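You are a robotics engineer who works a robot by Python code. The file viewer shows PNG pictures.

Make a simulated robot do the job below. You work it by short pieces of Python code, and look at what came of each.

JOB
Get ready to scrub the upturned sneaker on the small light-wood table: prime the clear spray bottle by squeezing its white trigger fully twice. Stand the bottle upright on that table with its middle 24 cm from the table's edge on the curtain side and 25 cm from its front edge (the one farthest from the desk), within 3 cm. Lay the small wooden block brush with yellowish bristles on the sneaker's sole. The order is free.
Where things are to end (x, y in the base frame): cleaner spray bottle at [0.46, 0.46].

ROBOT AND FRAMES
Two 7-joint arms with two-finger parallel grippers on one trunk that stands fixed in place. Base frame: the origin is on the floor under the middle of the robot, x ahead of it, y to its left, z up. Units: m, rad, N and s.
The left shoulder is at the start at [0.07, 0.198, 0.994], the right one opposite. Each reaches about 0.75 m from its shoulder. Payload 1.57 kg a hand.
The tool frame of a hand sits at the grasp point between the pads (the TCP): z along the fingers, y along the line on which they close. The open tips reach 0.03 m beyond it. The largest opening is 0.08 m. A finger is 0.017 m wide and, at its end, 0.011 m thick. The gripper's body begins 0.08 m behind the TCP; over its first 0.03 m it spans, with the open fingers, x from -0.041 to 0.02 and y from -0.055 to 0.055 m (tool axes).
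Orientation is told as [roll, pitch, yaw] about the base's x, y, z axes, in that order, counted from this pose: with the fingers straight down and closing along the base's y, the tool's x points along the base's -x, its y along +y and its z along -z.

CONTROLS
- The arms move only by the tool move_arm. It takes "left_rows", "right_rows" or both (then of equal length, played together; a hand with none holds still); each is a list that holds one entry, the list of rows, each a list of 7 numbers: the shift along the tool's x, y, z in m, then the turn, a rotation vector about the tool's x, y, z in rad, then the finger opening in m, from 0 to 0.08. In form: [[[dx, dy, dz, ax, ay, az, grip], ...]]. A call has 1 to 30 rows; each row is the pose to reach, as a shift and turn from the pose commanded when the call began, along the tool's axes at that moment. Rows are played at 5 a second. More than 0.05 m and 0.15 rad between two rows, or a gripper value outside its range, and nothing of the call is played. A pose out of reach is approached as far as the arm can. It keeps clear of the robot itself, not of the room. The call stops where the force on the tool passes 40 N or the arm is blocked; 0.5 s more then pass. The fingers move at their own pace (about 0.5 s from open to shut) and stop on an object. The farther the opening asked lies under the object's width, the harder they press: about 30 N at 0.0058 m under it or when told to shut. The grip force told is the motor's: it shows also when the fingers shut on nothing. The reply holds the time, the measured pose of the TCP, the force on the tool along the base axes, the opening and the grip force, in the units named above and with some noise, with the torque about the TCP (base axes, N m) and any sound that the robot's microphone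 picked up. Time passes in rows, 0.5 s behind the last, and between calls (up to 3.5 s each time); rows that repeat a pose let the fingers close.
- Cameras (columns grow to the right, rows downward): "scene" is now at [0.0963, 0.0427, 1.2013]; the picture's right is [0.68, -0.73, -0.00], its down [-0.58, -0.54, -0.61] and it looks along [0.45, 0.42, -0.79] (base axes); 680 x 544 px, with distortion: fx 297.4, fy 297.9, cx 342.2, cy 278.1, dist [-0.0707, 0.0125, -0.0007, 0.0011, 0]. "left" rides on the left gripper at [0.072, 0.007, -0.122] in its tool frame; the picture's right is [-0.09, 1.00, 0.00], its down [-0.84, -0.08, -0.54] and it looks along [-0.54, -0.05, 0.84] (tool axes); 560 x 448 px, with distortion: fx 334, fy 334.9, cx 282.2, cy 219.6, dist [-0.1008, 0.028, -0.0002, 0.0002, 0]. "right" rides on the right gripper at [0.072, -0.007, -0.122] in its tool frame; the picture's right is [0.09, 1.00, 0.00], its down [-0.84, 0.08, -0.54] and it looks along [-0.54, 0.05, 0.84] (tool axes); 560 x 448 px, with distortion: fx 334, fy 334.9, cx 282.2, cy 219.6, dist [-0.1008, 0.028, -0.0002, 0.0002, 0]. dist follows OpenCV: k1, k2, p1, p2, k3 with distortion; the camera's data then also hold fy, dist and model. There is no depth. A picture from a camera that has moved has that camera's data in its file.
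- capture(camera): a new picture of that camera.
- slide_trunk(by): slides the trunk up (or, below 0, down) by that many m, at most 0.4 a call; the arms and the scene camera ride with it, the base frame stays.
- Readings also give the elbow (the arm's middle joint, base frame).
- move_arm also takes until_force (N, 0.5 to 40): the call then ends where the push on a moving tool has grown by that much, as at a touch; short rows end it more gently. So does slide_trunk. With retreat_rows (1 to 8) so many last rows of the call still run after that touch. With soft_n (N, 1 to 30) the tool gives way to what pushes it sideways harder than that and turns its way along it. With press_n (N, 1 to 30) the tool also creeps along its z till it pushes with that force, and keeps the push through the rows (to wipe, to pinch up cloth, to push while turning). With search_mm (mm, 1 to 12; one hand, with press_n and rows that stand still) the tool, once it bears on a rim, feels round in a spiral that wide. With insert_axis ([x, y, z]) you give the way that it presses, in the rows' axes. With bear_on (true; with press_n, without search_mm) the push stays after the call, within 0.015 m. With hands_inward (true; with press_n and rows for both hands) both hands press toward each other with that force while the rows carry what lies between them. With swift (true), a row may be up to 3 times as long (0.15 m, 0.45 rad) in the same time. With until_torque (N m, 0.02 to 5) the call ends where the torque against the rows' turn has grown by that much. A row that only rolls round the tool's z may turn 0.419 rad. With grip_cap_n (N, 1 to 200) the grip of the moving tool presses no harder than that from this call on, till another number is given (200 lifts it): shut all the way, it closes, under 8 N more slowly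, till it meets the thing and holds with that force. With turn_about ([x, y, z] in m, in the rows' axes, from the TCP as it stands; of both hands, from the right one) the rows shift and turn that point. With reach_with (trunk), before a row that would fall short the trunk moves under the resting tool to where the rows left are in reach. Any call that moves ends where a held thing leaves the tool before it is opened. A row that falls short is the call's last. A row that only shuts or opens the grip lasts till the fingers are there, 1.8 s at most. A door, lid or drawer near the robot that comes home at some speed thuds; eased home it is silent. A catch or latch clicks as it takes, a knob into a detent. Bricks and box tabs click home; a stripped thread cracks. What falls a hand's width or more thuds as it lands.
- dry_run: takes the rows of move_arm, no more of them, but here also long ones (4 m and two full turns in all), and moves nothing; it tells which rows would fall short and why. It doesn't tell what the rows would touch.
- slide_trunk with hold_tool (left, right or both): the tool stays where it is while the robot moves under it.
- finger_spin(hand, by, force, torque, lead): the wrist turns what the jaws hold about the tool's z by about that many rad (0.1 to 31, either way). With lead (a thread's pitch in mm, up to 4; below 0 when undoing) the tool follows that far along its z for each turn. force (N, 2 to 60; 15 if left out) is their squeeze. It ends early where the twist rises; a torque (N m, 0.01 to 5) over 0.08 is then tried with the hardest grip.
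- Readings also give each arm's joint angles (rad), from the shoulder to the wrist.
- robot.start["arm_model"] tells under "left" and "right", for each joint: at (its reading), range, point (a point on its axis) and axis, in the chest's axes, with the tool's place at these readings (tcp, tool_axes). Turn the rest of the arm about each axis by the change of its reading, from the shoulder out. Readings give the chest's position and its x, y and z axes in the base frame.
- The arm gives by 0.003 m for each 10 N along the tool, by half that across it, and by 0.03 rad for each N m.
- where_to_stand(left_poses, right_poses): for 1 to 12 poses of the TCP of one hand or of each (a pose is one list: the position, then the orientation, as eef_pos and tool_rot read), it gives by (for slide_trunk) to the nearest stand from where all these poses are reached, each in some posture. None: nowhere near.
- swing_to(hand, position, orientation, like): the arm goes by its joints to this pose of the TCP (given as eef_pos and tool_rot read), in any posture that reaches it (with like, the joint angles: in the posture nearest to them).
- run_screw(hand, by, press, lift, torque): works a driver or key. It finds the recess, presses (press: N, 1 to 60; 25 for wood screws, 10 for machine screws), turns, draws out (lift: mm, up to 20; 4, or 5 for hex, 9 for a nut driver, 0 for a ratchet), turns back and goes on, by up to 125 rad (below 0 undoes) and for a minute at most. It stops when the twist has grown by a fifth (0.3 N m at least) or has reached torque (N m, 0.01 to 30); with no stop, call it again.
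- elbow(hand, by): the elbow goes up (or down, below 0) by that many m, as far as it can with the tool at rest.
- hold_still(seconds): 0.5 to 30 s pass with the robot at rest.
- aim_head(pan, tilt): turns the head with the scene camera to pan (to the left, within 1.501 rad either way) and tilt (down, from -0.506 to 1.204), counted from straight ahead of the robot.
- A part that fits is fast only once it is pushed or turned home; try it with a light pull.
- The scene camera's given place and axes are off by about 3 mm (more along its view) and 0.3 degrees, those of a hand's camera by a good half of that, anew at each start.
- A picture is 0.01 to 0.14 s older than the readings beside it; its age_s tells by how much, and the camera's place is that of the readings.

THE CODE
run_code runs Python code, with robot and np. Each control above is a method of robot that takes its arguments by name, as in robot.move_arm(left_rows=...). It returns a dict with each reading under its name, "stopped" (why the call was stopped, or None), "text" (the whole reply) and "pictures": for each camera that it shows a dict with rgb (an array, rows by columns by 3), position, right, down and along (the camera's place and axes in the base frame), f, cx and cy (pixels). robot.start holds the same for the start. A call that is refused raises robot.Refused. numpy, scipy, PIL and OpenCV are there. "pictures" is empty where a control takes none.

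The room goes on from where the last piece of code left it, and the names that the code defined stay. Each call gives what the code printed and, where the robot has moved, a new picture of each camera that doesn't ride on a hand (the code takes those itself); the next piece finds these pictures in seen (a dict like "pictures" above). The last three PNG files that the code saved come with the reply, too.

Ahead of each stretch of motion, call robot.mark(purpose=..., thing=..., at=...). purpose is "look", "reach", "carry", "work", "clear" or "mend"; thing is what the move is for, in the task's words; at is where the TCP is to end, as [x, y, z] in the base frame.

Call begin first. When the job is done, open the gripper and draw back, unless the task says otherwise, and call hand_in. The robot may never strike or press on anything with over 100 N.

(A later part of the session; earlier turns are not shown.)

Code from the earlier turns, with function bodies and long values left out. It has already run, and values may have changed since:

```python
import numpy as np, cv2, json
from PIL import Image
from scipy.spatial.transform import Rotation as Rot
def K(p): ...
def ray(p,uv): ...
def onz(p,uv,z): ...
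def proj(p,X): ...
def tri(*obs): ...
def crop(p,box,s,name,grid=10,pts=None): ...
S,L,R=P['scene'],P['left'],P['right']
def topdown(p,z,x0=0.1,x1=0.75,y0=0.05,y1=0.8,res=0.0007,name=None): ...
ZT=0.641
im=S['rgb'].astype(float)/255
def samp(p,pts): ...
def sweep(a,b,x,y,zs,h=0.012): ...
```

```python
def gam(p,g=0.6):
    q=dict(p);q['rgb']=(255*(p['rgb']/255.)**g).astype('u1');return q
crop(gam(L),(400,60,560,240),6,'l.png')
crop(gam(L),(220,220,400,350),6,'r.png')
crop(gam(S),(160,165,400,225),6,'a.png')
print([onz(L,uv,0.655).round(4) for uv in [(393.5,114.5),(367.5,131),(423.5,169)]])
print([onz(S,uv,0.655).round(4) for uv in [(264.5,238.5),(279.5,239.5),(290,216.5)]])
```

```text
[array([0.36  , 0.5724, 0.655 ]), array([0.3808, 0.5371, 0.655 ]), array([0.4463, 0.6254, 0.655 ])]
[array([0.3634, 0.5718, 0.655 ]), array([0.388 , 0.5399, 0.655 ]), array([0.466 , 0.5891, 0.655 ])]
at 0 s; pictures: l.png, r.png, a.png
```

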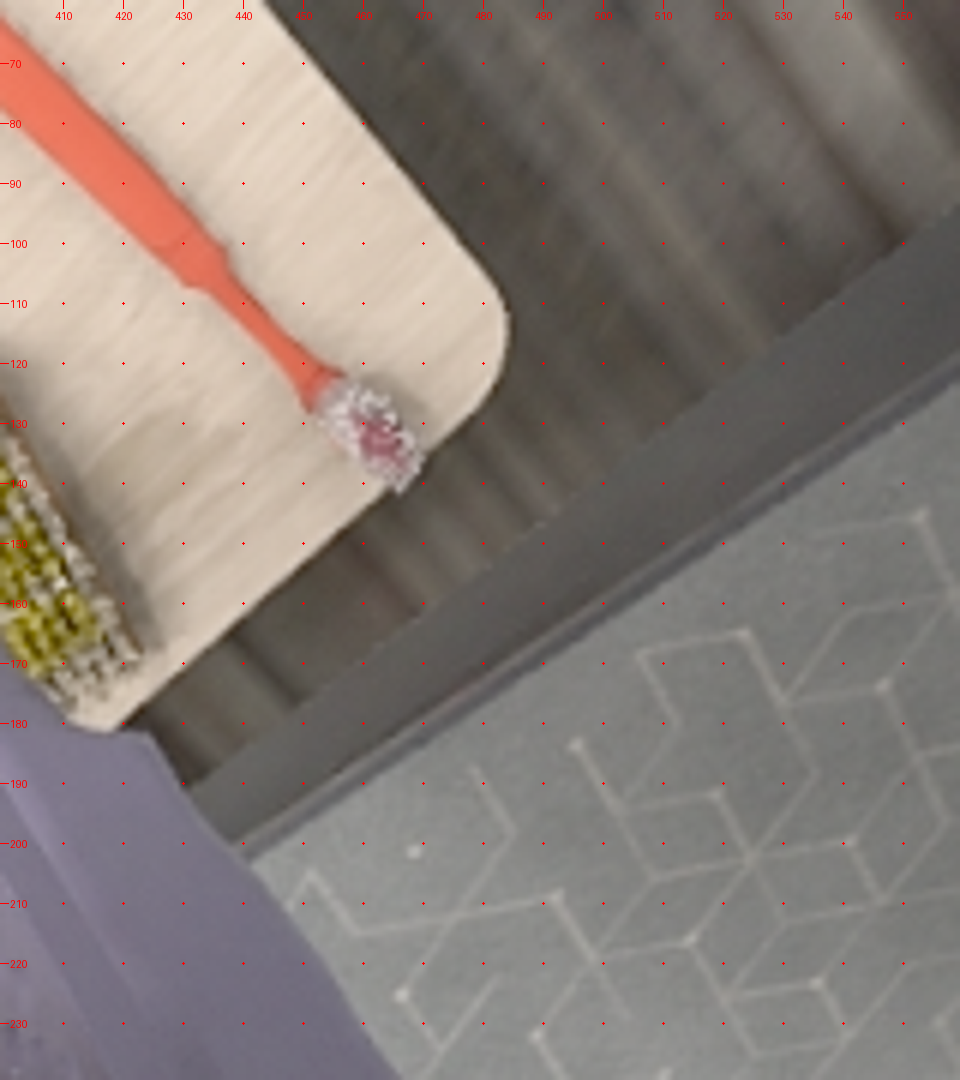

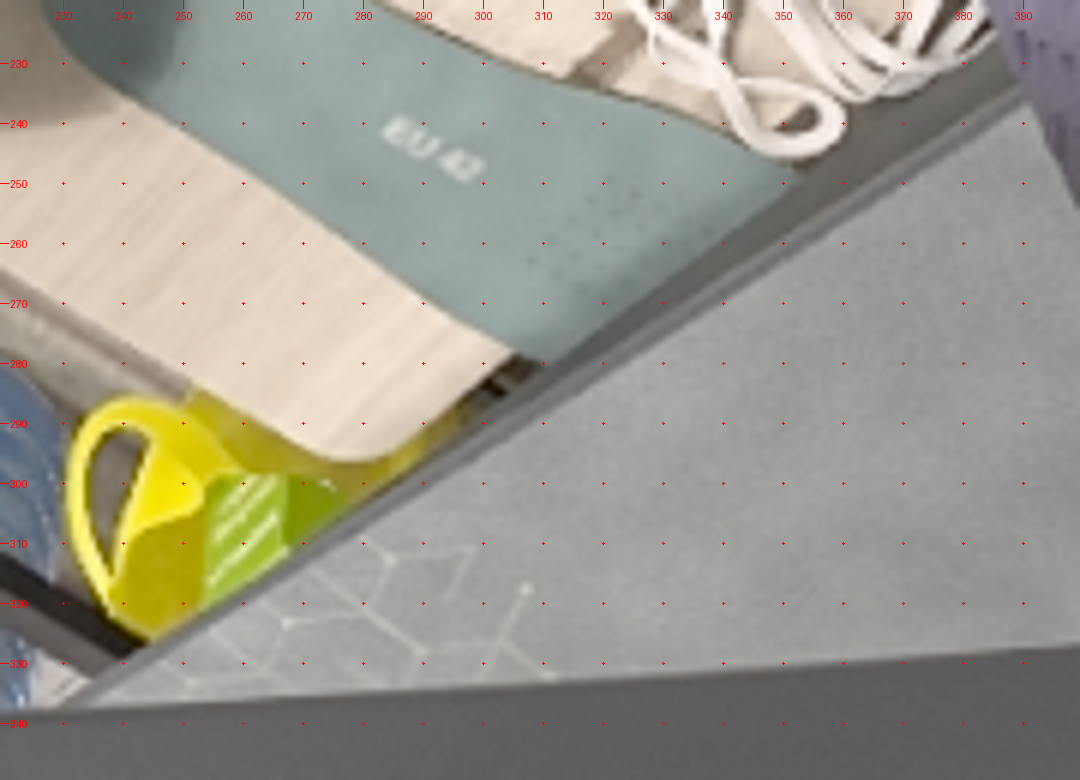

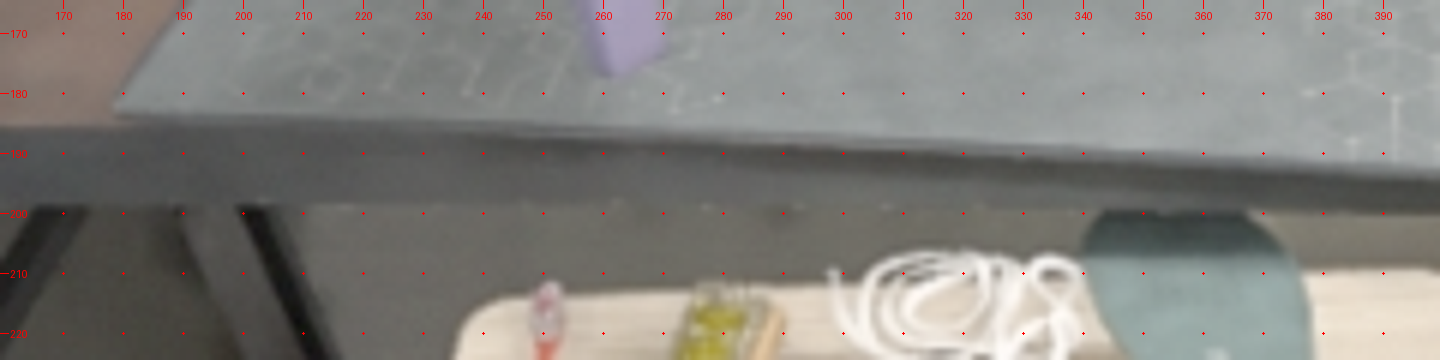

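```python
for z in (0.70,0.72,0.74,0.76):
    a=np.array([onz(L,uv,z) for uv in [(558,123),(441,203),(390,237),(234,337)]]);b=np.array([onz(S,uv,z) for uv in [(179,183),(280,186.5),(398,193)]])
    fa=np.polyfit(a[:,1],a[:,0],1);fb=np.polyfit(b[:,1],b[:,0],1)
    print(z,np.polyval(fa,[0.4,0.6,0.7]).round(3),np.polyval(fb,[0.4,0.6,0.7]).round(3))
AM=robot.start['arm_model']['left']
R0=np.diag([-1.,1,-1])
def rpy2R(r): return Rot.from_euler('xyz',r).as_matrix()@R0
def R2rpy(Rm): return Rot.from_matrix(Rm@R0).as_euler('xyz')
def fk(q,chest=None,AM=AM):
    chest=np.array(robot.start['chest position']) if chest is None else np.array(chest)
    Rc=np.array(robot.start['chest axes']).T
    Rm=np.eye(3);t=np.zeros(3);pts=[]
    for i in range(7):
        p=np.array(AM['point'][i]);a=np.array(AM['axis'][i]);a/=np.linalg.norm(a)
        pts.append(Rm@p+t)
        Ri=Rot.from_rotvec(a*(q[i]-AM['at'][i])).as_matrix()
        t=t+Rm@(p-Ri@p);Rm=Rm@Ri
    return chest+Rc@(Rm@np.array(AM['tcp'])+t),Rc@Rm@np.array(AM['tool_axes']).T,chest+np.array(pts)@Rc.T
print(fk(AM['at']))
```

```text
0.7 [0.665 0.511 0.434] [0.706 0.55  0.472]
0.72 [0.645 0.491 0.414] [0.671 0.515 0.436]
0.74 [0.624 0.47  0.393] [0.635 0.479 0.401]
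0.76 [0.604 0.45  0.373] [0.6   0.444 0.365]
(array([0.30166342, 0.42986348, 0.98133515]), array([[-0.99997175, -0.00362291, -0.00419607],
       [-0.00367408,  0.99997688, -0.00470504],
       [ 0.00417891, -0.00472279, -1.00005123]]), array([[0.06977671, 0.13346396, 0.99346726],
       [0.06975347, 0.19826668, 0.9935079 ],
       [0.04845897, 0.26558824, 1.01882553],
       [0.02321655, 0.42519284, 1.09114872],
       [0.10904224, 0.42564916, 1.13263035],
       [0.30255546, 0.4308364 , 1.19136688],
       [0.30232424, 0.43051016, 1.1363581 ]]))
at 0 s; pictures: none, as the robot has not moved
```

```python
from scipy.spatial.transform import Slerp, RotationSpline
from scipy.interpolate import CubicSpline, PchipInterpolator
def ori(az,tilt,roll=0):  # fingers lean by tilt (deg) toward azimuth az (deg)
    return Rot.from_euler('z',az,degrees=True).as_matrix()@Rot.from_euler('x',roll,degrees=True).as_matrix()@Rot.from_euler('y',-tilt,degrees=True).as_matrix()@R0
cur=dict(p=np.array(robot.start['left_eef_pos']),R=rpy2R(robot.start['left_tool_rot']),g=0.08)
def torows(poses,c=None):
    c=c or cur
    return [[*map(float,c['R'].T@(p-c['p'])),*map(float,Rot.from_matrix(c['R'].T@Rm).as_rotvec()),float(g)] for p,Rm,g in poses]
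def path(way,n=None,c=None,step=0.03,astep=0.10):
    c=c or cur
    W=[(c['p'],c['R'],c['g'])]+[(np.array(p,float),Rm,g) for p,Rm,g in way]
    d=[max(np.linalg.norm(b[0]-a[0])/step,Rot.from_matrix(a[1].T@b[1]).magnitude()/astep,1e-3) for a,b in zip(W,W[1:])]
    s=np.r_[0,np.cumsum(d)]
    n=n or int(min(30,max(2,np.ceil(s[-1]*1.25))))
    t=np.arange(1,n+1)/n;a=0.22;v=1/(1-a)
    u=np.where(t<a,v*t*t/(2*a),np.where(t>1-a,1-v*(1-t)**2/(2*a),v*(t-a/2)))*s[-1];u=np.clip(u,0,s[-1])
    Pp=PchipInterpolator(s,[w[0] for w in W])(u)
    rv=PchipInterpolator(s,[Rot.from_matrix(W[0][1].T@w[1]).as_rotvec() for w in W])(u)
    G=np.interp(u,s,[w[2] for w in W])
    return [(Pp[i],W[0][1]@Rot.from_rotvec(rv[i]).as_matrix(),G[i]) for i in range(n)]
def show(r):
    print({k:r[k] for k in r if k.startswith('left') or k in('stopped','clock','chest position')})
    ex=[k for k in r if k not in robot.start]
    if ex: print({k:r[k] for k in ex})
def play(poses,**kw):
    global last
    r=robot.move_arm(left_rows=[torows(poses)],**kw);last=r
    if r['stopped']: cur.update(p=np.array(r['left_eef_pos']),R=rpy2R(r['left_tool_rot']),g=poses[-1][2])
    else: cur.update(p=poses[-1][0].copy(),R=poses[-1][1],g=poses[-1][2])
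    show(r);print('err',(np.array(r['left_eef_pos'])-poses[-1][0]).round(4),Rot.from_matrix(rpy2R(r['left_tool_rot'])@poses[-1][1].T).as_rotvec().round(3))
    return r
def dry(poses): print(robot.dry_run(left_rows=[torows(poses)])['text'])
Rb=ori(31.5,20)
print(Rb[:,2])
p1=path([([0.375,0.545,0.885],ori(26,16),0.07),([0.398,0.571,0.78],Rb,0.066)])
print(len(p1));dry(p1)
dry([(np.array(p),Rm,0.06) for p,Rm in [([0.398,0.571,0.78],Rb),([0.406,0.576,0.675],Rb),([0.40,0.56,0.80],Rb),([0.42,0.30,0.83],ori(-10,20)),([0.425,0.265,0.775],ori(-14,20))]])
for az in (-45,135):
  for tl in (30,45,60,75,90):
    print(az,tl,robot.where_to_stand(left_poses=[[0.2,0.45,0.765,*map(float,R2rpy(ori(az,tl)))]])['text'], robot.where_to_stand(left_poses=[[0.2,0.45,0.765,*map(float,R2rpy(ori(az+180,-tl)))]])['text'])
```

```text
[ 0.29162011  0.17870503 -0.93969262]
13
every row is in reach
every row is in reach
-45 30 by: 0.0 by: 0.0
-45 45 by: 0.0 by: 0.0
-45 60 by: 0.0 by: 0.0
-45 75 by: 0.0 by: 0.0
solution.py:74: UserWarning: Gimbal lock detected. Setting third angle to zero since it is not possible to uniquely determine all angles.
-45 90 by: -0.1 by: -0.1
135 30 by: 0.0 by: 0.0
135 45 by: 0.0 by: 0.0
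135 60 by: 0.0 by: 0.0
135 75 by: 0.0 by: 0.0
135 90 by: 0.0 by: 0.0
at 0 s; pictures: scene
```

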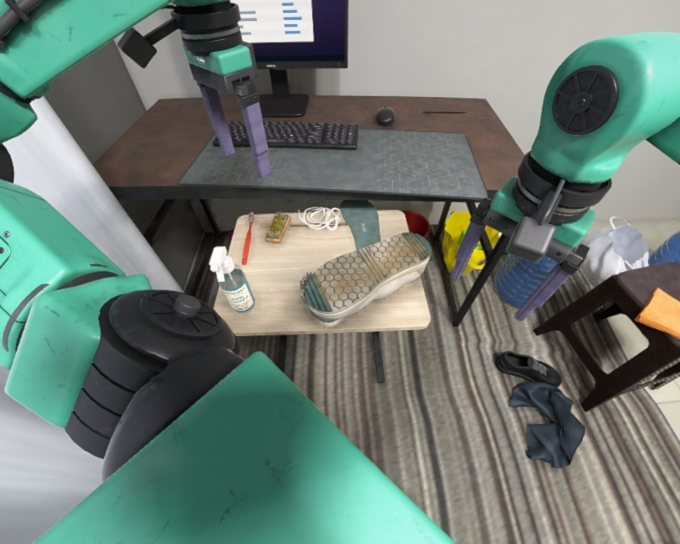

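```python
robot.mark(purpose='reach',thing='small wooden block brush',at=[0.406,0.576,0.675])
play(p1)
def cap(c='left'): return robot.capture(camera=c)['pictures'][c]
L1=cap()
crop(L1,(0,0,560,448),2,'l.png',grid=20)
```

```text
{'stopped': None, 'clock': 3.9, 'left_eef_pos': [0.3988, 0.5722, 0.7771], 'left_tool_rot': [-0.001, -0.345, 0.55], 'left_ft_force': [-0.1, 0.3, 0.8], 'left_ft_torque': [0.0, -0.03, 0.0], 'left_grip_width': 0.067, 'left_finger_force': 0.0, 'left_joint angles': [0.454, 1.796, -0.75, 1.684, 1.559, -0.977, 0.588], 'left_elbow': [0.0725, 0.4476, 1.0373], "left joints allow a turn about the tool's z of": [3.491, -2.269], 'chest position': [-0.0064, -0.0064, 0.9972]}
{"left joints allow a turn about the tool's z of": [3.491, -2.269]}
err [ 0.0008  0.0012 -0.0029] [-0.003  0.003 -0.   ]
at 4 s; pictures: scene, l.png
```

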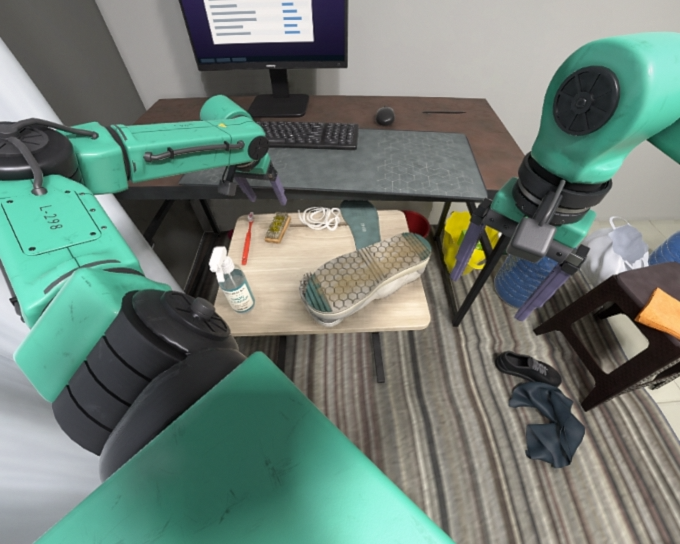

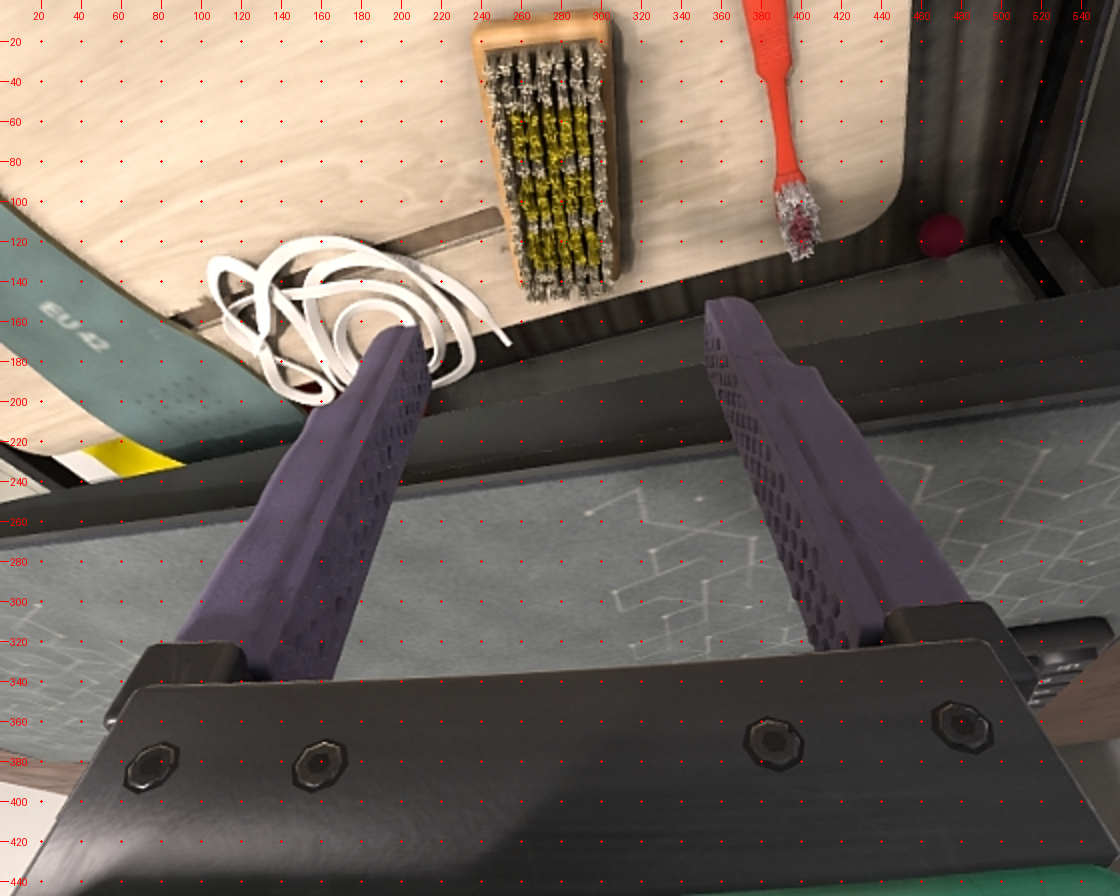

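```python
print('mat pt',tri((L,(468.5,201.3)),(L1,(349.5,248.5))),tri((L,(466.3,225.3)),(L1,(325,275))))
print('edge',[onz(L1,uv,0.748).round(4) for uv in [(210,238),(360,222),(450,211)]])
print([onz(L1,uv,0.655).round(4) for uv in [(236,15),(305,11),(309,137),(260,141)]])
print(tri((L1,(305,11)),(L,(394,116.5)),(S,(264.5,238))),tri((L1,(236,15)),(L,(368.5,132))))
topdown(L1,0.655,x0=0.33,x1=0.5,y0=0.5,y1=0.67,res=0.0002,name='a.png')
```

```text
mat pt (array([0.4532, 0.6526, 0.7457]), [0.7, 1.3]) (array([0.4903, 0.6563, 0.7472]), [1.0, 1.7])
edge [array([0.4767, 0.5605, 0.748 ]), array([0.4237, 0.6376, 0.748 ]), array([0.392 , 0.6815, 0.748 ])]
[array([0.3816, 0.5365, 0.655 ]), array([0.3619, 0.5724, 0.655 ]), array([0.4427, 0.6215, 0.655 ]), array([0.463 , 0.5877, 0.655 ])]
(array([0.3626, 0.5723, 0.6562]), [2.0, 0.5, 0.5]) (array([0.3779, 0.5357, 0.6663]), [0.9, 0.4])
at 4 s; pictures: a.png
```

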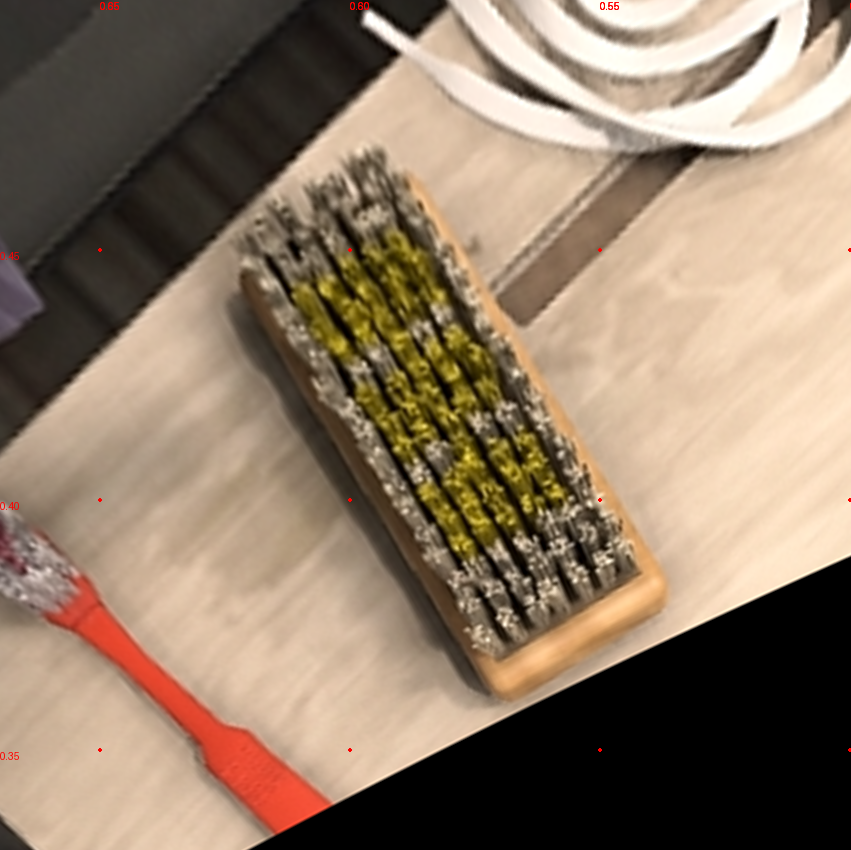

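```python
play(path([([0.403,0.573,0.678],ori(31,20),0.064)],n=7))
if not last['stopped']:
    play([(cur['p'],cur['R'],0.0)],grip_cap_n=15)
L2=cap();crop(L2,(0,0,560,448),2,'l.png',grid=0)
```

```text
{'stopped': None, 'clock': 5.7, 'left_eef_pos': [0.4061, 0.5729, 0.6746], 'left_tool_rot': [-0.003, -0.347, 0.542], 'left_ft_force': [0.1, 0.0, -0.1], 'left_ft_torque': [0.01, -0.01, -0.02], 'left_grip_width': 0.0637, 'left_finger_force': 0.1, 'left_joint angles': [0.365, 1.578, -0.845, 1.543, 1.374, -0.805, 0.632], 'left_elbow': [0.0957, 0.4455, 0.979], "left joints allow a turn about the tool's z of": [3.665, -2.269], 'chest position': [-0.0065, -0.0065, 0.9972]}
{"left joints allow a turn about the tool's z of": [3.665, -2.269]}
err [ 0.0031 -0.0001 -0.0034] [-0.003  0.    -0.   ]
{'stopped': None, 'clock': 7.2, 'left_eef_pos': [0.4059, 0.5728, 0.6746], 'left_tool_rot': [-0.002, -0.348, 0.54], 'left_ft_force': [0.1, -0.1, -0.6], 'left_mean force': [0.06, 0.11, -0.02], 'left_ft_torque': [-0.02, 0.0, 0.02], 'left_grip_width': 0.042, 'left_finger_force': 15.2, 'left_joint angles': [0.363, 1.581, -0.846, 1.548, 1.372, -0.796, 0.641], 'left_elbow': [0.0916, 0.4481, 0.9837], "left joints allow a turn about the tool's z of": [3.665, -2.269], 'chest position': [-0.0064, -0.0065, 0.9972]}
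{'left_mean force': [0.06, 0.11, -0.02], 'right_mean force': [0.07, -0.09, -0.03], "left joints allow a turn about the tool's z of": [3.665, -2.269]}
err [ 0.0029 -0.0002 -0.0034] [-0.002 -0.    -0.002]
at 7 s; pictures: scene, l.png
```

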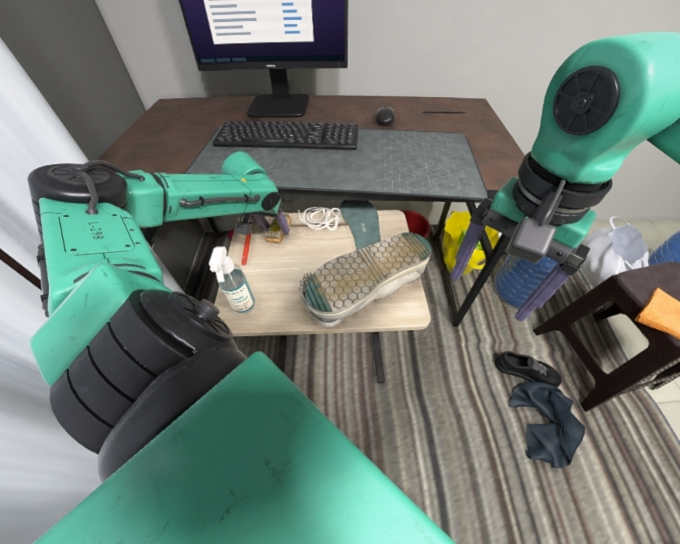

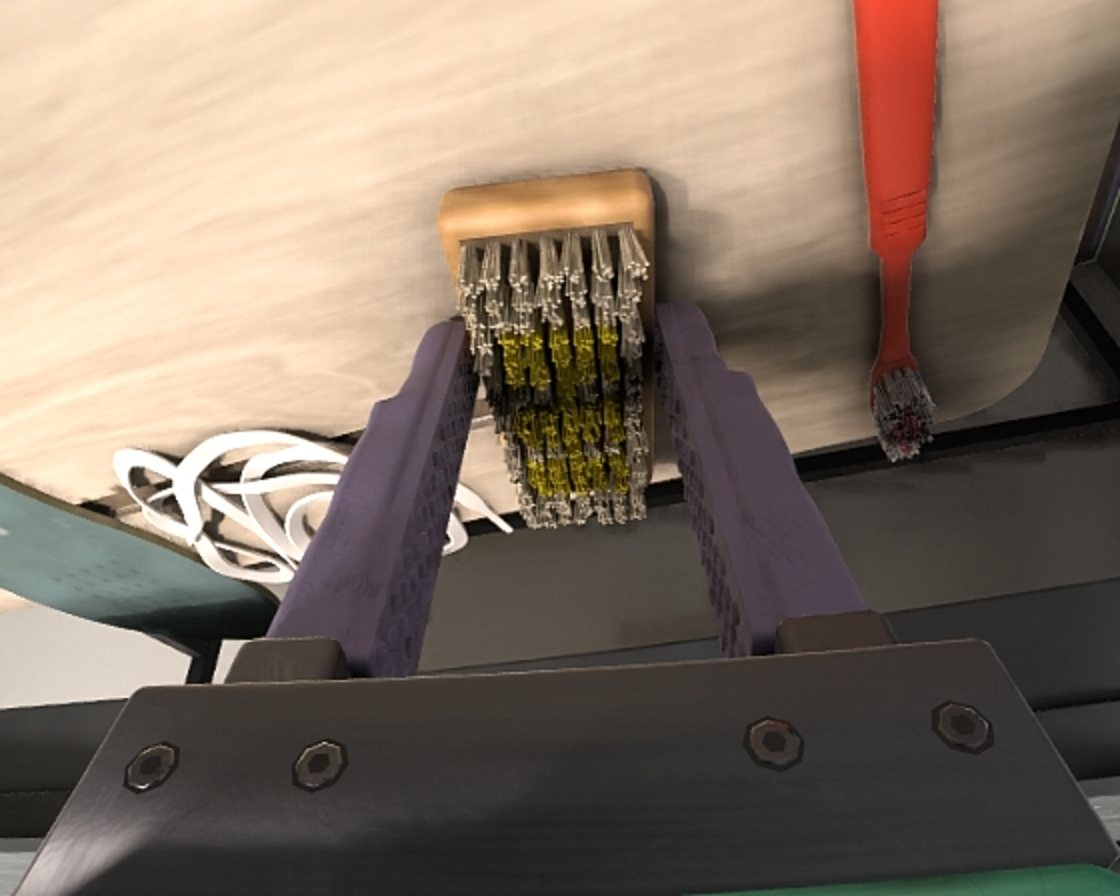

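```python
cur['p']=np.array(last['left_eef_pos'])
robot.mark(purpose='carry',thing="small wooden block brush onto the sneaker's sole",at=[0.42,0.266,0.776])
p2=path([([0.400,0.553,0.708],ori(29,20),0),([0.407,0.475,0.79],ori(17,20),0),([0.417,0.34,0.822],ori(-5,20),0),([0.42,0.266,0.795],ori(-14,20),0)])
print(len(p2));dry(p2);play(p2)
L3=cap();crop(L3,(0,0,560,448),2,'l.png',grid=20)
```

```text
16
every row is in reach
{'stopped': None, 'clock': 11.0, 'left_eef_pos': [0.4192, 0.2696, 0.7959], 'left_tool_rot': [-0.005, -0.349, -0.245], 'left_ft_force': [-0.9, -1.4, -1.0], 'left_ft_torque': [-0.01, 0.02, 0.01], 'left_grip_width': 0.042, 'left_finger_force': 14.7, 'left_joint angles': [0.396, 1.536, -0.463, 2.386, 1.316, -1.255, 0.618], 'left_elbow': [0.1009, 0.4473, 0.9834], "left joints allow a turn about the tool's z of": [3.491, -2.443], 'chest position': [-0.0064, -0.007, 0.9972]}
{"left joints allow a turn about the tool's z of": [3.491, -2.443]}
err [-0.0008  0.0036  0.0009] [-0.005  0.001 -0.002]
at 11 s; pictures: scene, l.png
```

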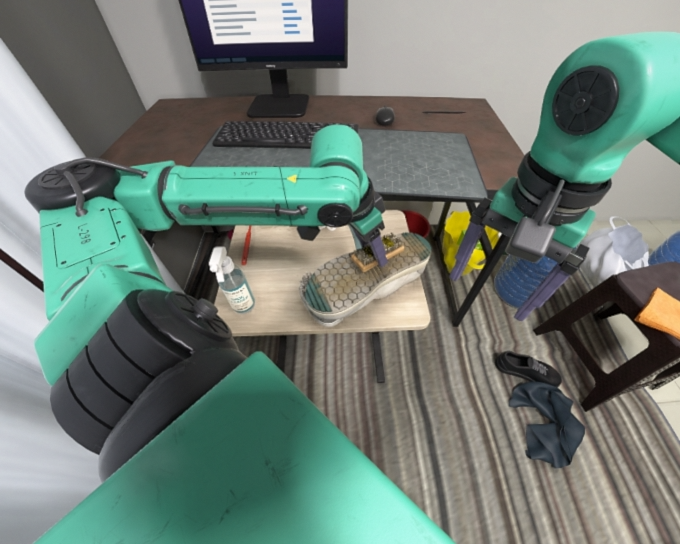

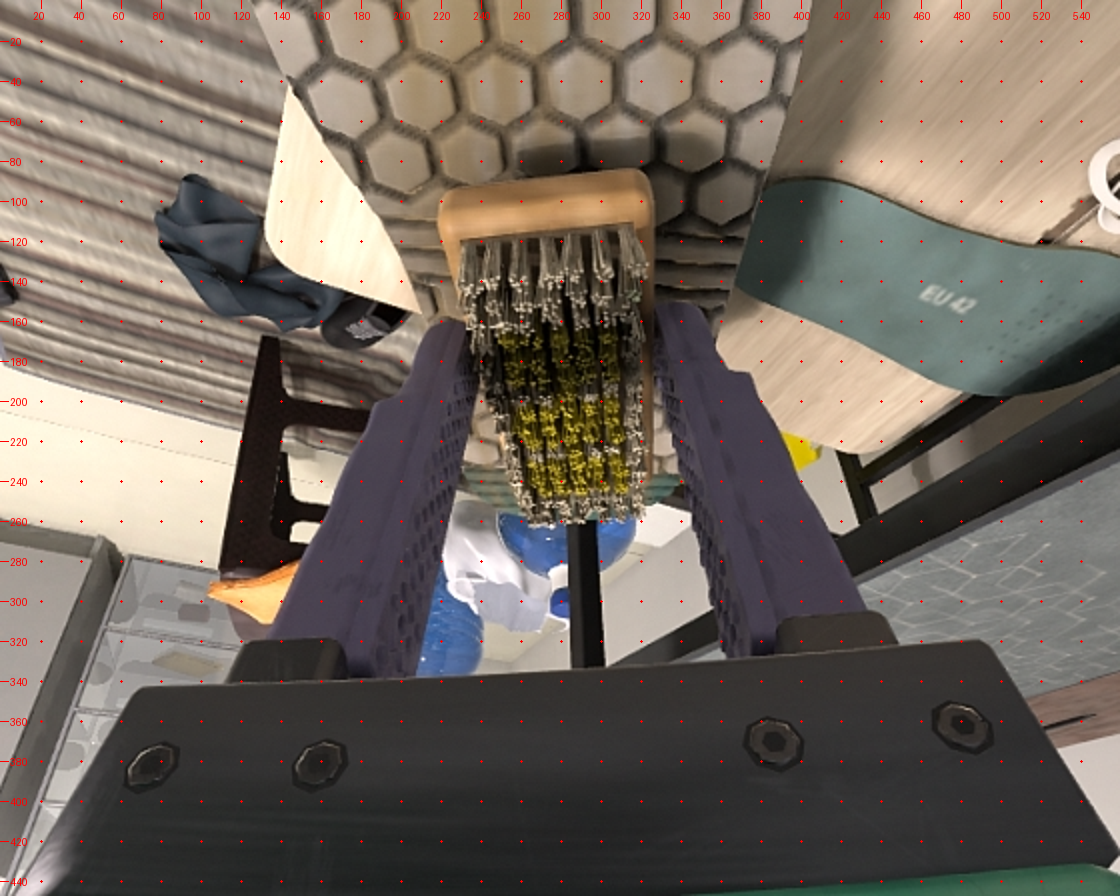

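```python
p=cur['p'].copy()
play([(p+np.array([0,-0.001*k/7,-0.0035*k]),cur['R'],0) for k in range(1,8)],until_force=2.5)
print(last['text'][:300])
L4=cap();crop(L4,(0,0,560,448),2,'l.png',grid=0)
```

```text
{'stopped': "stopped in row 7 (left hand): the force on the tool changed by as much as was asked; the commanded pose now lies on the row's line, as far along as the tool got", 'clock': 12.9, 'left_eef_pos': [0.419, 0.2675, 0.7771], 'left_tool_rot': [-0.003, -0.351, -0.244], 'left_ft_force': [0.2, 0.0, 0.3], 'left_ft_torque': [0.01, -0.05, 0.03], 'left_grip_width': 0.042, 'left_finger_force': 14.7, 'left_joint angles': [0.356, 1.524, -0.503, 2.382, 1.241, -1.211, 0.635], 'left_elbow': [0.1023, 0.448, 0.9785], "left joints allow a turn about the tool's z of": [3.665, -2.443], 'chest position': [-0.0066, -0.0069, 0.9971]}
{"left joints allow a turn about the tool's z of": [3.665, -2.443], 'stopped in row 7 (left hand)': "the force on the tool changed by as much as was asked; the commanded pose now lies on the row's line, as far along as the tool got"}
err [-0.001   0.0025  0.0066] [-0.003 -0.001 -0.001]
clock: 12.9
left_eef_pos: [0.419, 0.2675, 0.7771]
left_tool_rot: [-0.003, -0.351, -0.244]
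left_ft_force: [0.2, 0.0, 0.3]
left_ft_torque: [0.01, -0.05, 0.03]
left_grip_width: 0.042
left_finger_force: 14.7
left_joint angles: [0.356, 1.524, -0.503, 2.382, 1.241, -1.211, 0.635]
left_elbow: [0.1023, 0.44
at 13 s; pictures: scene, l.png
```

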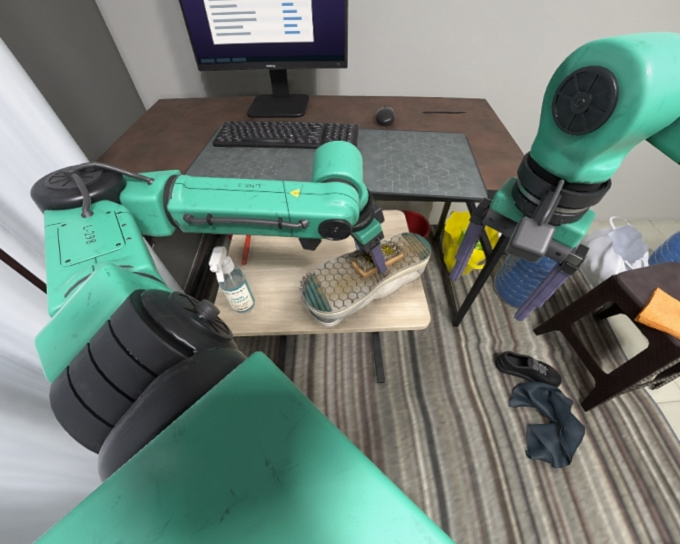

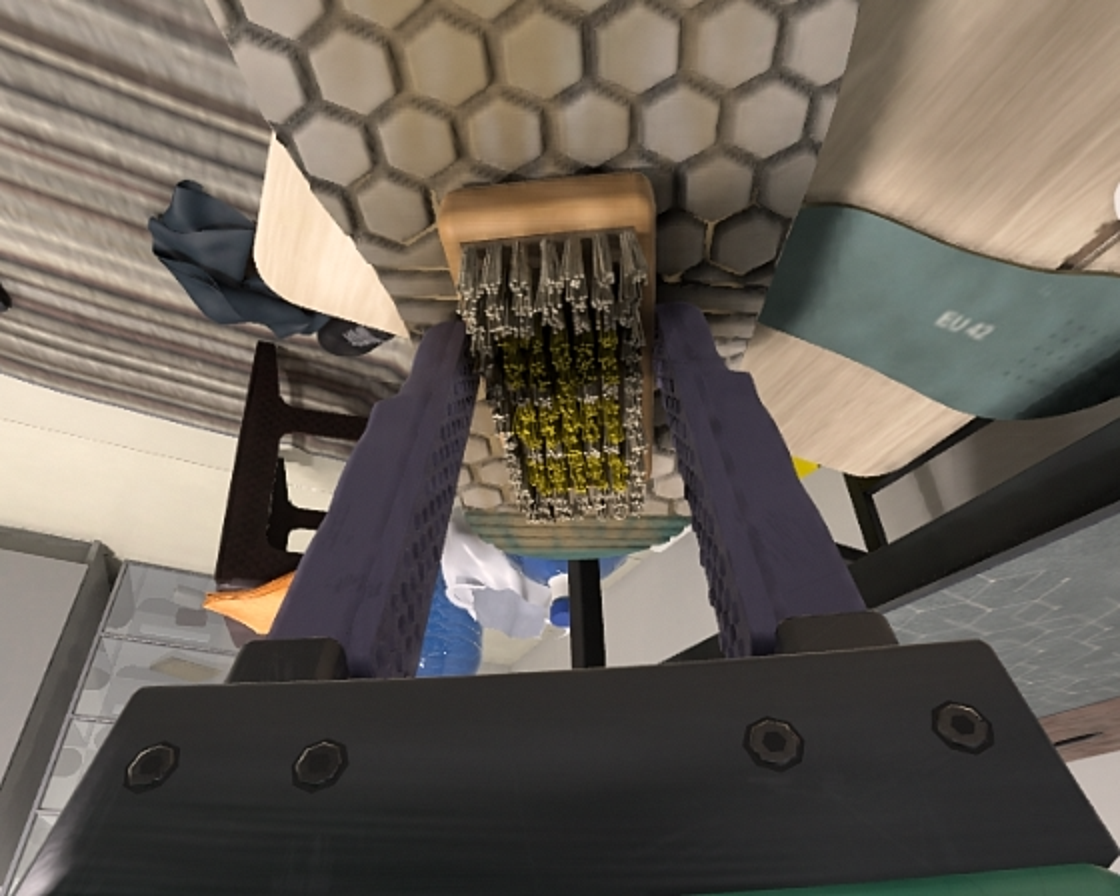

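```python
S4=cap('scene')
robot.mark(purpose='look',thing='spray bottle and the curtain beside it',at=[0.419,0.2675,0.777])
r=robot.aim_head(pan=1.45,tilt=0.918)
S5=cap('scene');print(S4['position'],S5['position'])
crop(S5,(0,0,680,544),2,'a.png',grid=20)
```

```text
[0.0966 0.0426 1.2015] [0.0514 0.0655 1.2014]
at 14 s; pictures: scene, a.png
```

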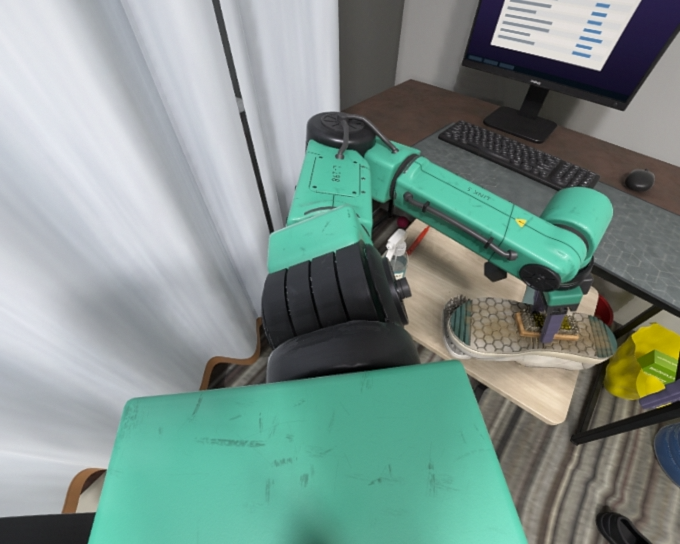

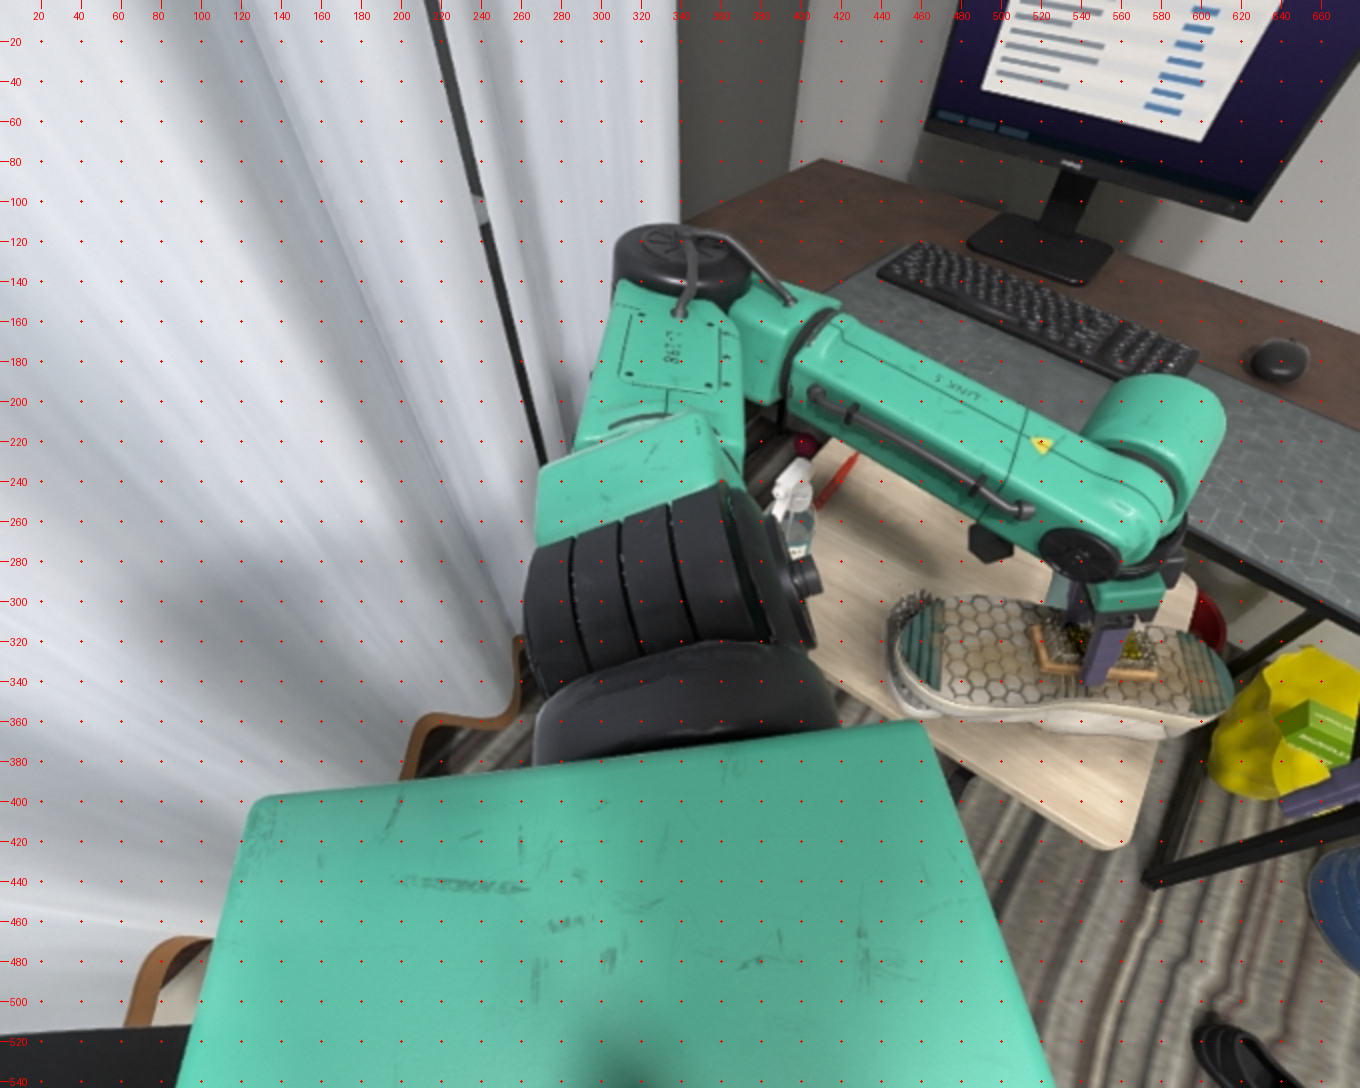

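```python
def azl(p,uvs):
    out=[]
    for uv in uvs:
        o,d=ray(p,uv);out.append(np.arctan2(d[1],d[0]))
    return o[:2],np.mean(out),np.degrees(out).round(2)
def edge(p,rows,u0,u1):
    g=p['rgb'].astype(float).mean(2);o=[]
    for v,a,b in zip(rows,u0,u1):
        d=-np.diff(g[v,a:b]);i=np.argmax(d);w=d[i-2:i+3].clip(0);o.append((a+i+.5+(w*np.arange(-2,3)).sum()/w.sum(),v))
    return o
a=azl(S4,edge(S4,[60,100,140],[2,25,55],[35,65,90]));b=azl(S5,edge(S5,[20,60,100],[320]*3,[360]*3))
print(a,b)
def inter(a,b):
    da=np.array([np.cos(a[1]),np.sin(a[1])]);db=np.array([np.cos(b[1]),np.sin(b[1])]);t=np.linalg.solve(np.c_[da,-db],b[0]-a[0]);return a[0]+t[0]*da
print(inter(a,b))
for z in (0.02,0.1,0.2): print([onz(S5,uv,z).round(3) for uv in [(255,360),(212,362),(205,390),(80,480)]])
crop(gam(S5,2.0),(370,215,425,290),14,'a.png',grid=5)
crop(gam(S4,2.0),(200,238,262,318),14,'b.png',grid=5)
```

```text
(array([0.0966, 0.0426]), np.float64(1.5205498155809591), array([87.2 , 87.13, 87.04])) (array([0.0514, 0.0655]), np.float64(1.4580110777056454), array([83.62, 83.55, 83.44]))
[0.13476458 0.80150763]
[array([-0.245,  0.588,  0.02 ]), array([-0.426,  0.598,  0.02 ]), array([-0.439,  0.482,  0.02 ]), array([-0.841,  0.204,  0.02 ])]
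[array([-0.225,  0.553,  0.1  ]), array([-0.394,  0.562,  0.1  ]), array([-0.406,  0.454,  0.1  ]), array([-0.78 ,  0.195,  0.1  ])]
[array([-0.2  ,  0.509,  0.2  ]), array([-0.353,  0.517,  0.2  ]), array([-0.364,  0.419,  0.2  ]), array([-0.705,  0.183,  0.2  ])]
at 14 s; pictures: a.png, b.png
```

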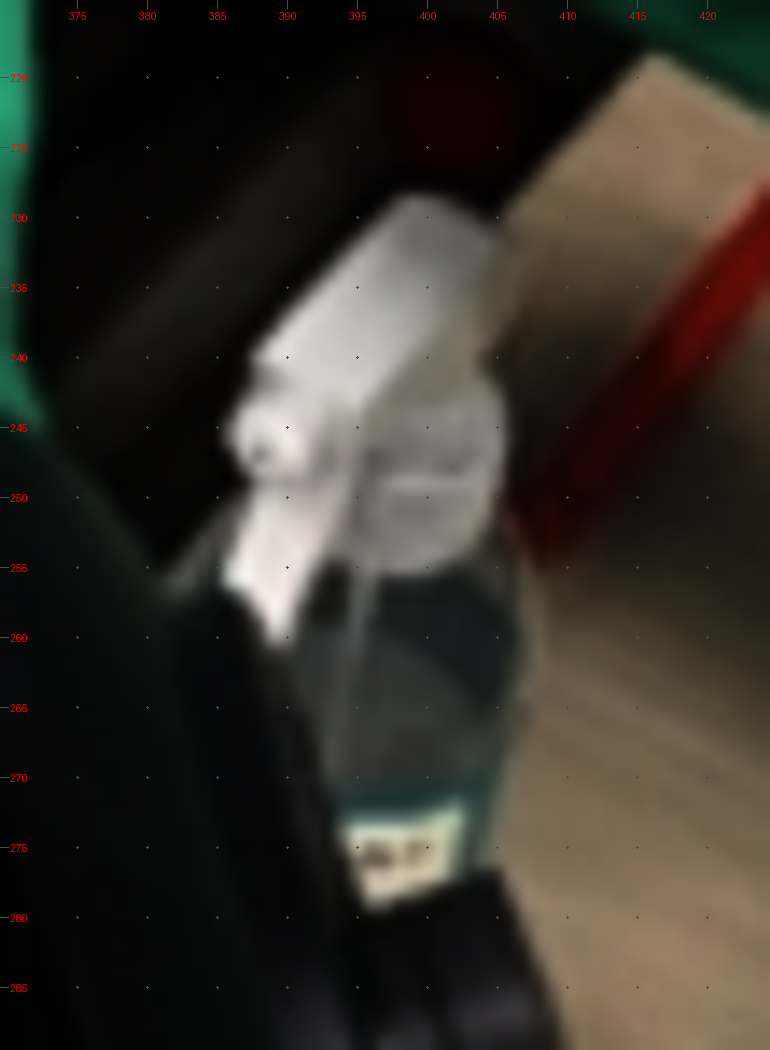

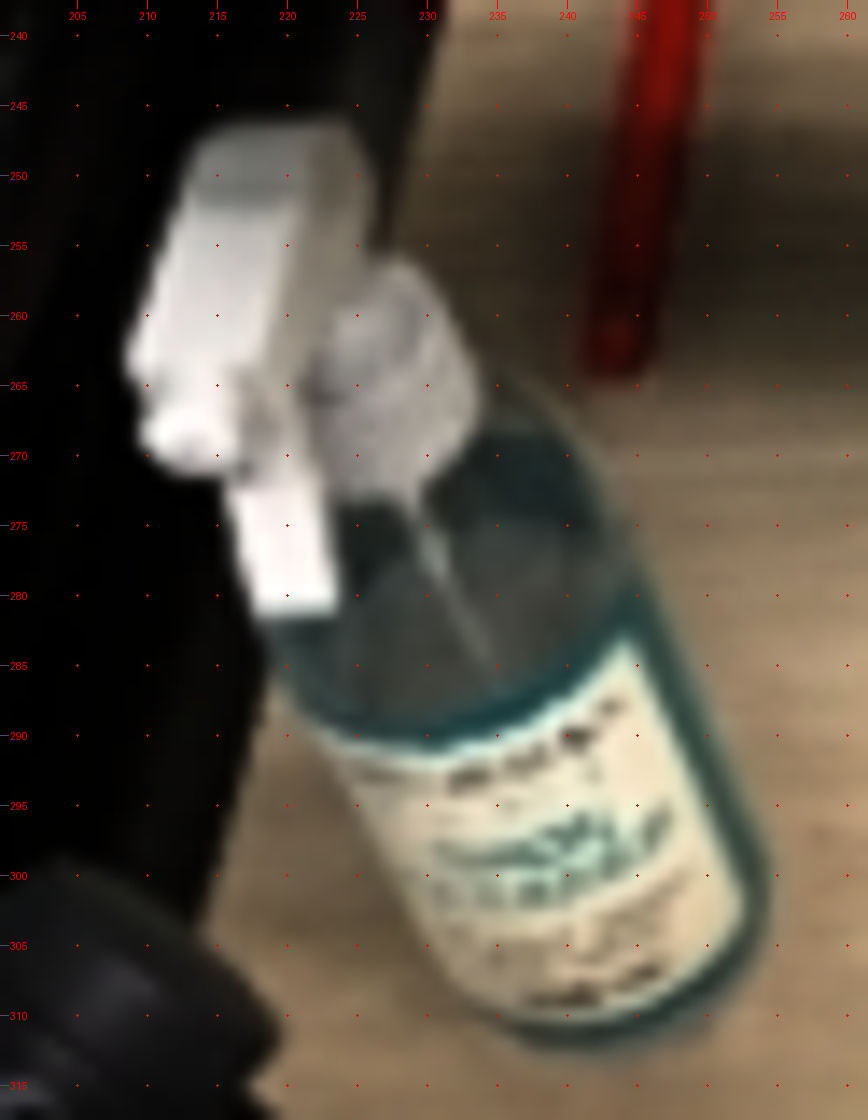

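```python
def dark(p,rows,us):
    g=p['rgb'].astype(float).mean(2);o=[]
    for v,u in zip(rows,us):
        a=max(0,u-14);w=(120-g[v,a:u+14]).clip(0);o.append((a+(w*np.arange(len(w))).sum()/w.sum(),v))
    return o
a=azl(S4,dark(S4,[265,270,275],[12,18,24]));b=azl(S5,dark(S5,[130,160,200],[246,253,263]));print(a,b,inter(a,b))
print('nozzle',tri((S4,(212.7,270)),(S5,(388,247))),'tip',tri((S4,(223.5,281)),(S5,(389.5,260.5))),'top fl',tri((S4,(208.5,263.5)),(S5,(387.5,240))))
B=np.array([0.209,0.455,0])
def hv(a): return np.array([np.cos(np.radians(a)),np.sin(np.radians(a)),0])
Z=np.array([0,0,1.])
pre=B-0.035*hv(-40)+0.835*Z
cc=dict(cur);cc['g']=0.062
p3=path([([0.414,0.272,0.825],ori(-14,20),0.066),([0.345,0.40,0.885],ori(-26,26),0.08),(B+0.025*hv(-10)+0.872*Z,ori(-37,35),0.08),(pre,ori(-40,38),0.08)],c=cc)
print(len(p3));dry(p3)
T=np.array([0.456,0.459,0])
dry(p3[3::4]+[(pre,ori(-40,38),0.08),(B+0.72*Z,ori(-40,42),0.08),(B+0.76*Z,ori(-40,42),0.05),(T+0.76*Z,ori(-5,42),0.05),(T+0.72*Z,ori(-5,42),0.05),(T+0.77*Z,ori(-5,78),0.05)])
```

```text
(array([0.0966, 0.0426]), np.float64(1.8244501975616103), array([104.54, 104.54, 104.53])) (array([0.0514, 0.0655]), np.float64(1.7602560786516357), array([100.92, 100.85, 100.79])) [-0.06017928  0.64737042]
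nozzle (array([0.175 , 0.4083, 0.8301]), [0.5, 0.5]) tip (array([0.1824, 0.4083, 0.7935]), [0.6, 0.6]) top fl (array([0.1769, 0.4224, 0.8332]), [0.3, 0.3])
17
left hand would fall short: row 16, 17 (row 16: joint 2 at its end (1 is at the shoulder); short by 0.005 m and 0.0 rad; another posture of the arm reaches the last pose; with reach_with the robot looks for a place from which the rows are in reach)
left hand would fall short: row 4, 5 (row 4: joint 2 at its end (1 is at the shoulder); short by 0.008 m and 0.0 rad; another posture of the arm reaches the last pose; with reach_with the robot looks for a place from which the rows are in reach)
at 14 s; pictures: scene
```

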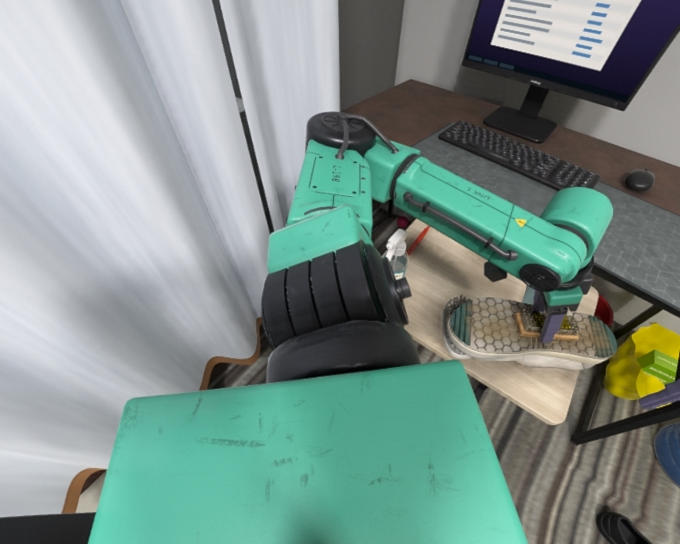

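```python
for az,tl in [(-40,30),(-35,32),(-30,32),(-25,35),(-15,38)]:
    pre=B-0.035*hv(az)+0.85*Z
    p3=path([([0.414,0.272,0.825],ori(-14,20),0.066),([0.345,0.40,0.885],ori((az-14)/2,23),0.08),(B+0.025*hv(0)+0.878*Z,ori(az+2,tl-3),0.08),(pre,ori(az,tl),0.08)],c=cc)
    print(az,tl,len(p3))
    dry(p3+[(B-0.03*hv(az)+0.78*Z,ori(az,tl+3),0.08),(B-0.008*hv(az)+0.733*Z,ori(az,tl+5),0.08),(B+0.76*Z,ori(az,tl+5),0.05),(T+0.76*Z,ori(az+35,tl+5),0.05),(T+0.73*Z,ori(az+35,tl+5),0.05),(T+0.775*Z,ori(-5,78),0.05)])
```

```text
-40 30 17
left hand would fall short: row 18 (row 18: joint 2 at its end (1 is at the shoulder); short by 0.047 m and 0.052 rad; another posture of the arm reaches the last pose; with reach_with the robot looks for a place from which the rows are in reach)
-35 32 17
left hand would fall short: row 17, 18, 19, 20, 21 (row 17: joint 2, 6 at its end (1 is at the shoulder); short by 0.004 m and 0.0 rad; another posture of the arm reaches the last pose; with reach_with the robot looks for a place from which the rows are in reach)
-30 32 17
left hand would fall short: row 15, 16, 17, 18, 19, 20, 21 (row 15: joint 2 at its end (1 is at the shoulder); short by 0.004 m and 0.0 rad; another posture of the arm reaches the last pose; with reach_with the robot looks for a place from which the rows are in reach)
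-25 35 17
left hand would fall short: row 14, 15, 16, 17, 18, 19, 20, 21 (row 14: joint 2 at its end (1 is at the shoulder); short by 0.005 m and 0.0 rad; another posture of the arm reaches the last pose; with reach_with the robot looks for a place from which the rows are in reach)
-15 38 17
left hand would fall short: row 13, 14, 15, 16, 17, 18, 19, 20, 21, 23 (row 13: joint 2 at its end (1 is at the shoulder); short by 0.007 m and 0.017 rad; another posture of the arm reaches the last pose; with reach_with the robot looks for a place from which the rows are in reach)
at 14 s; pictures: scene
```

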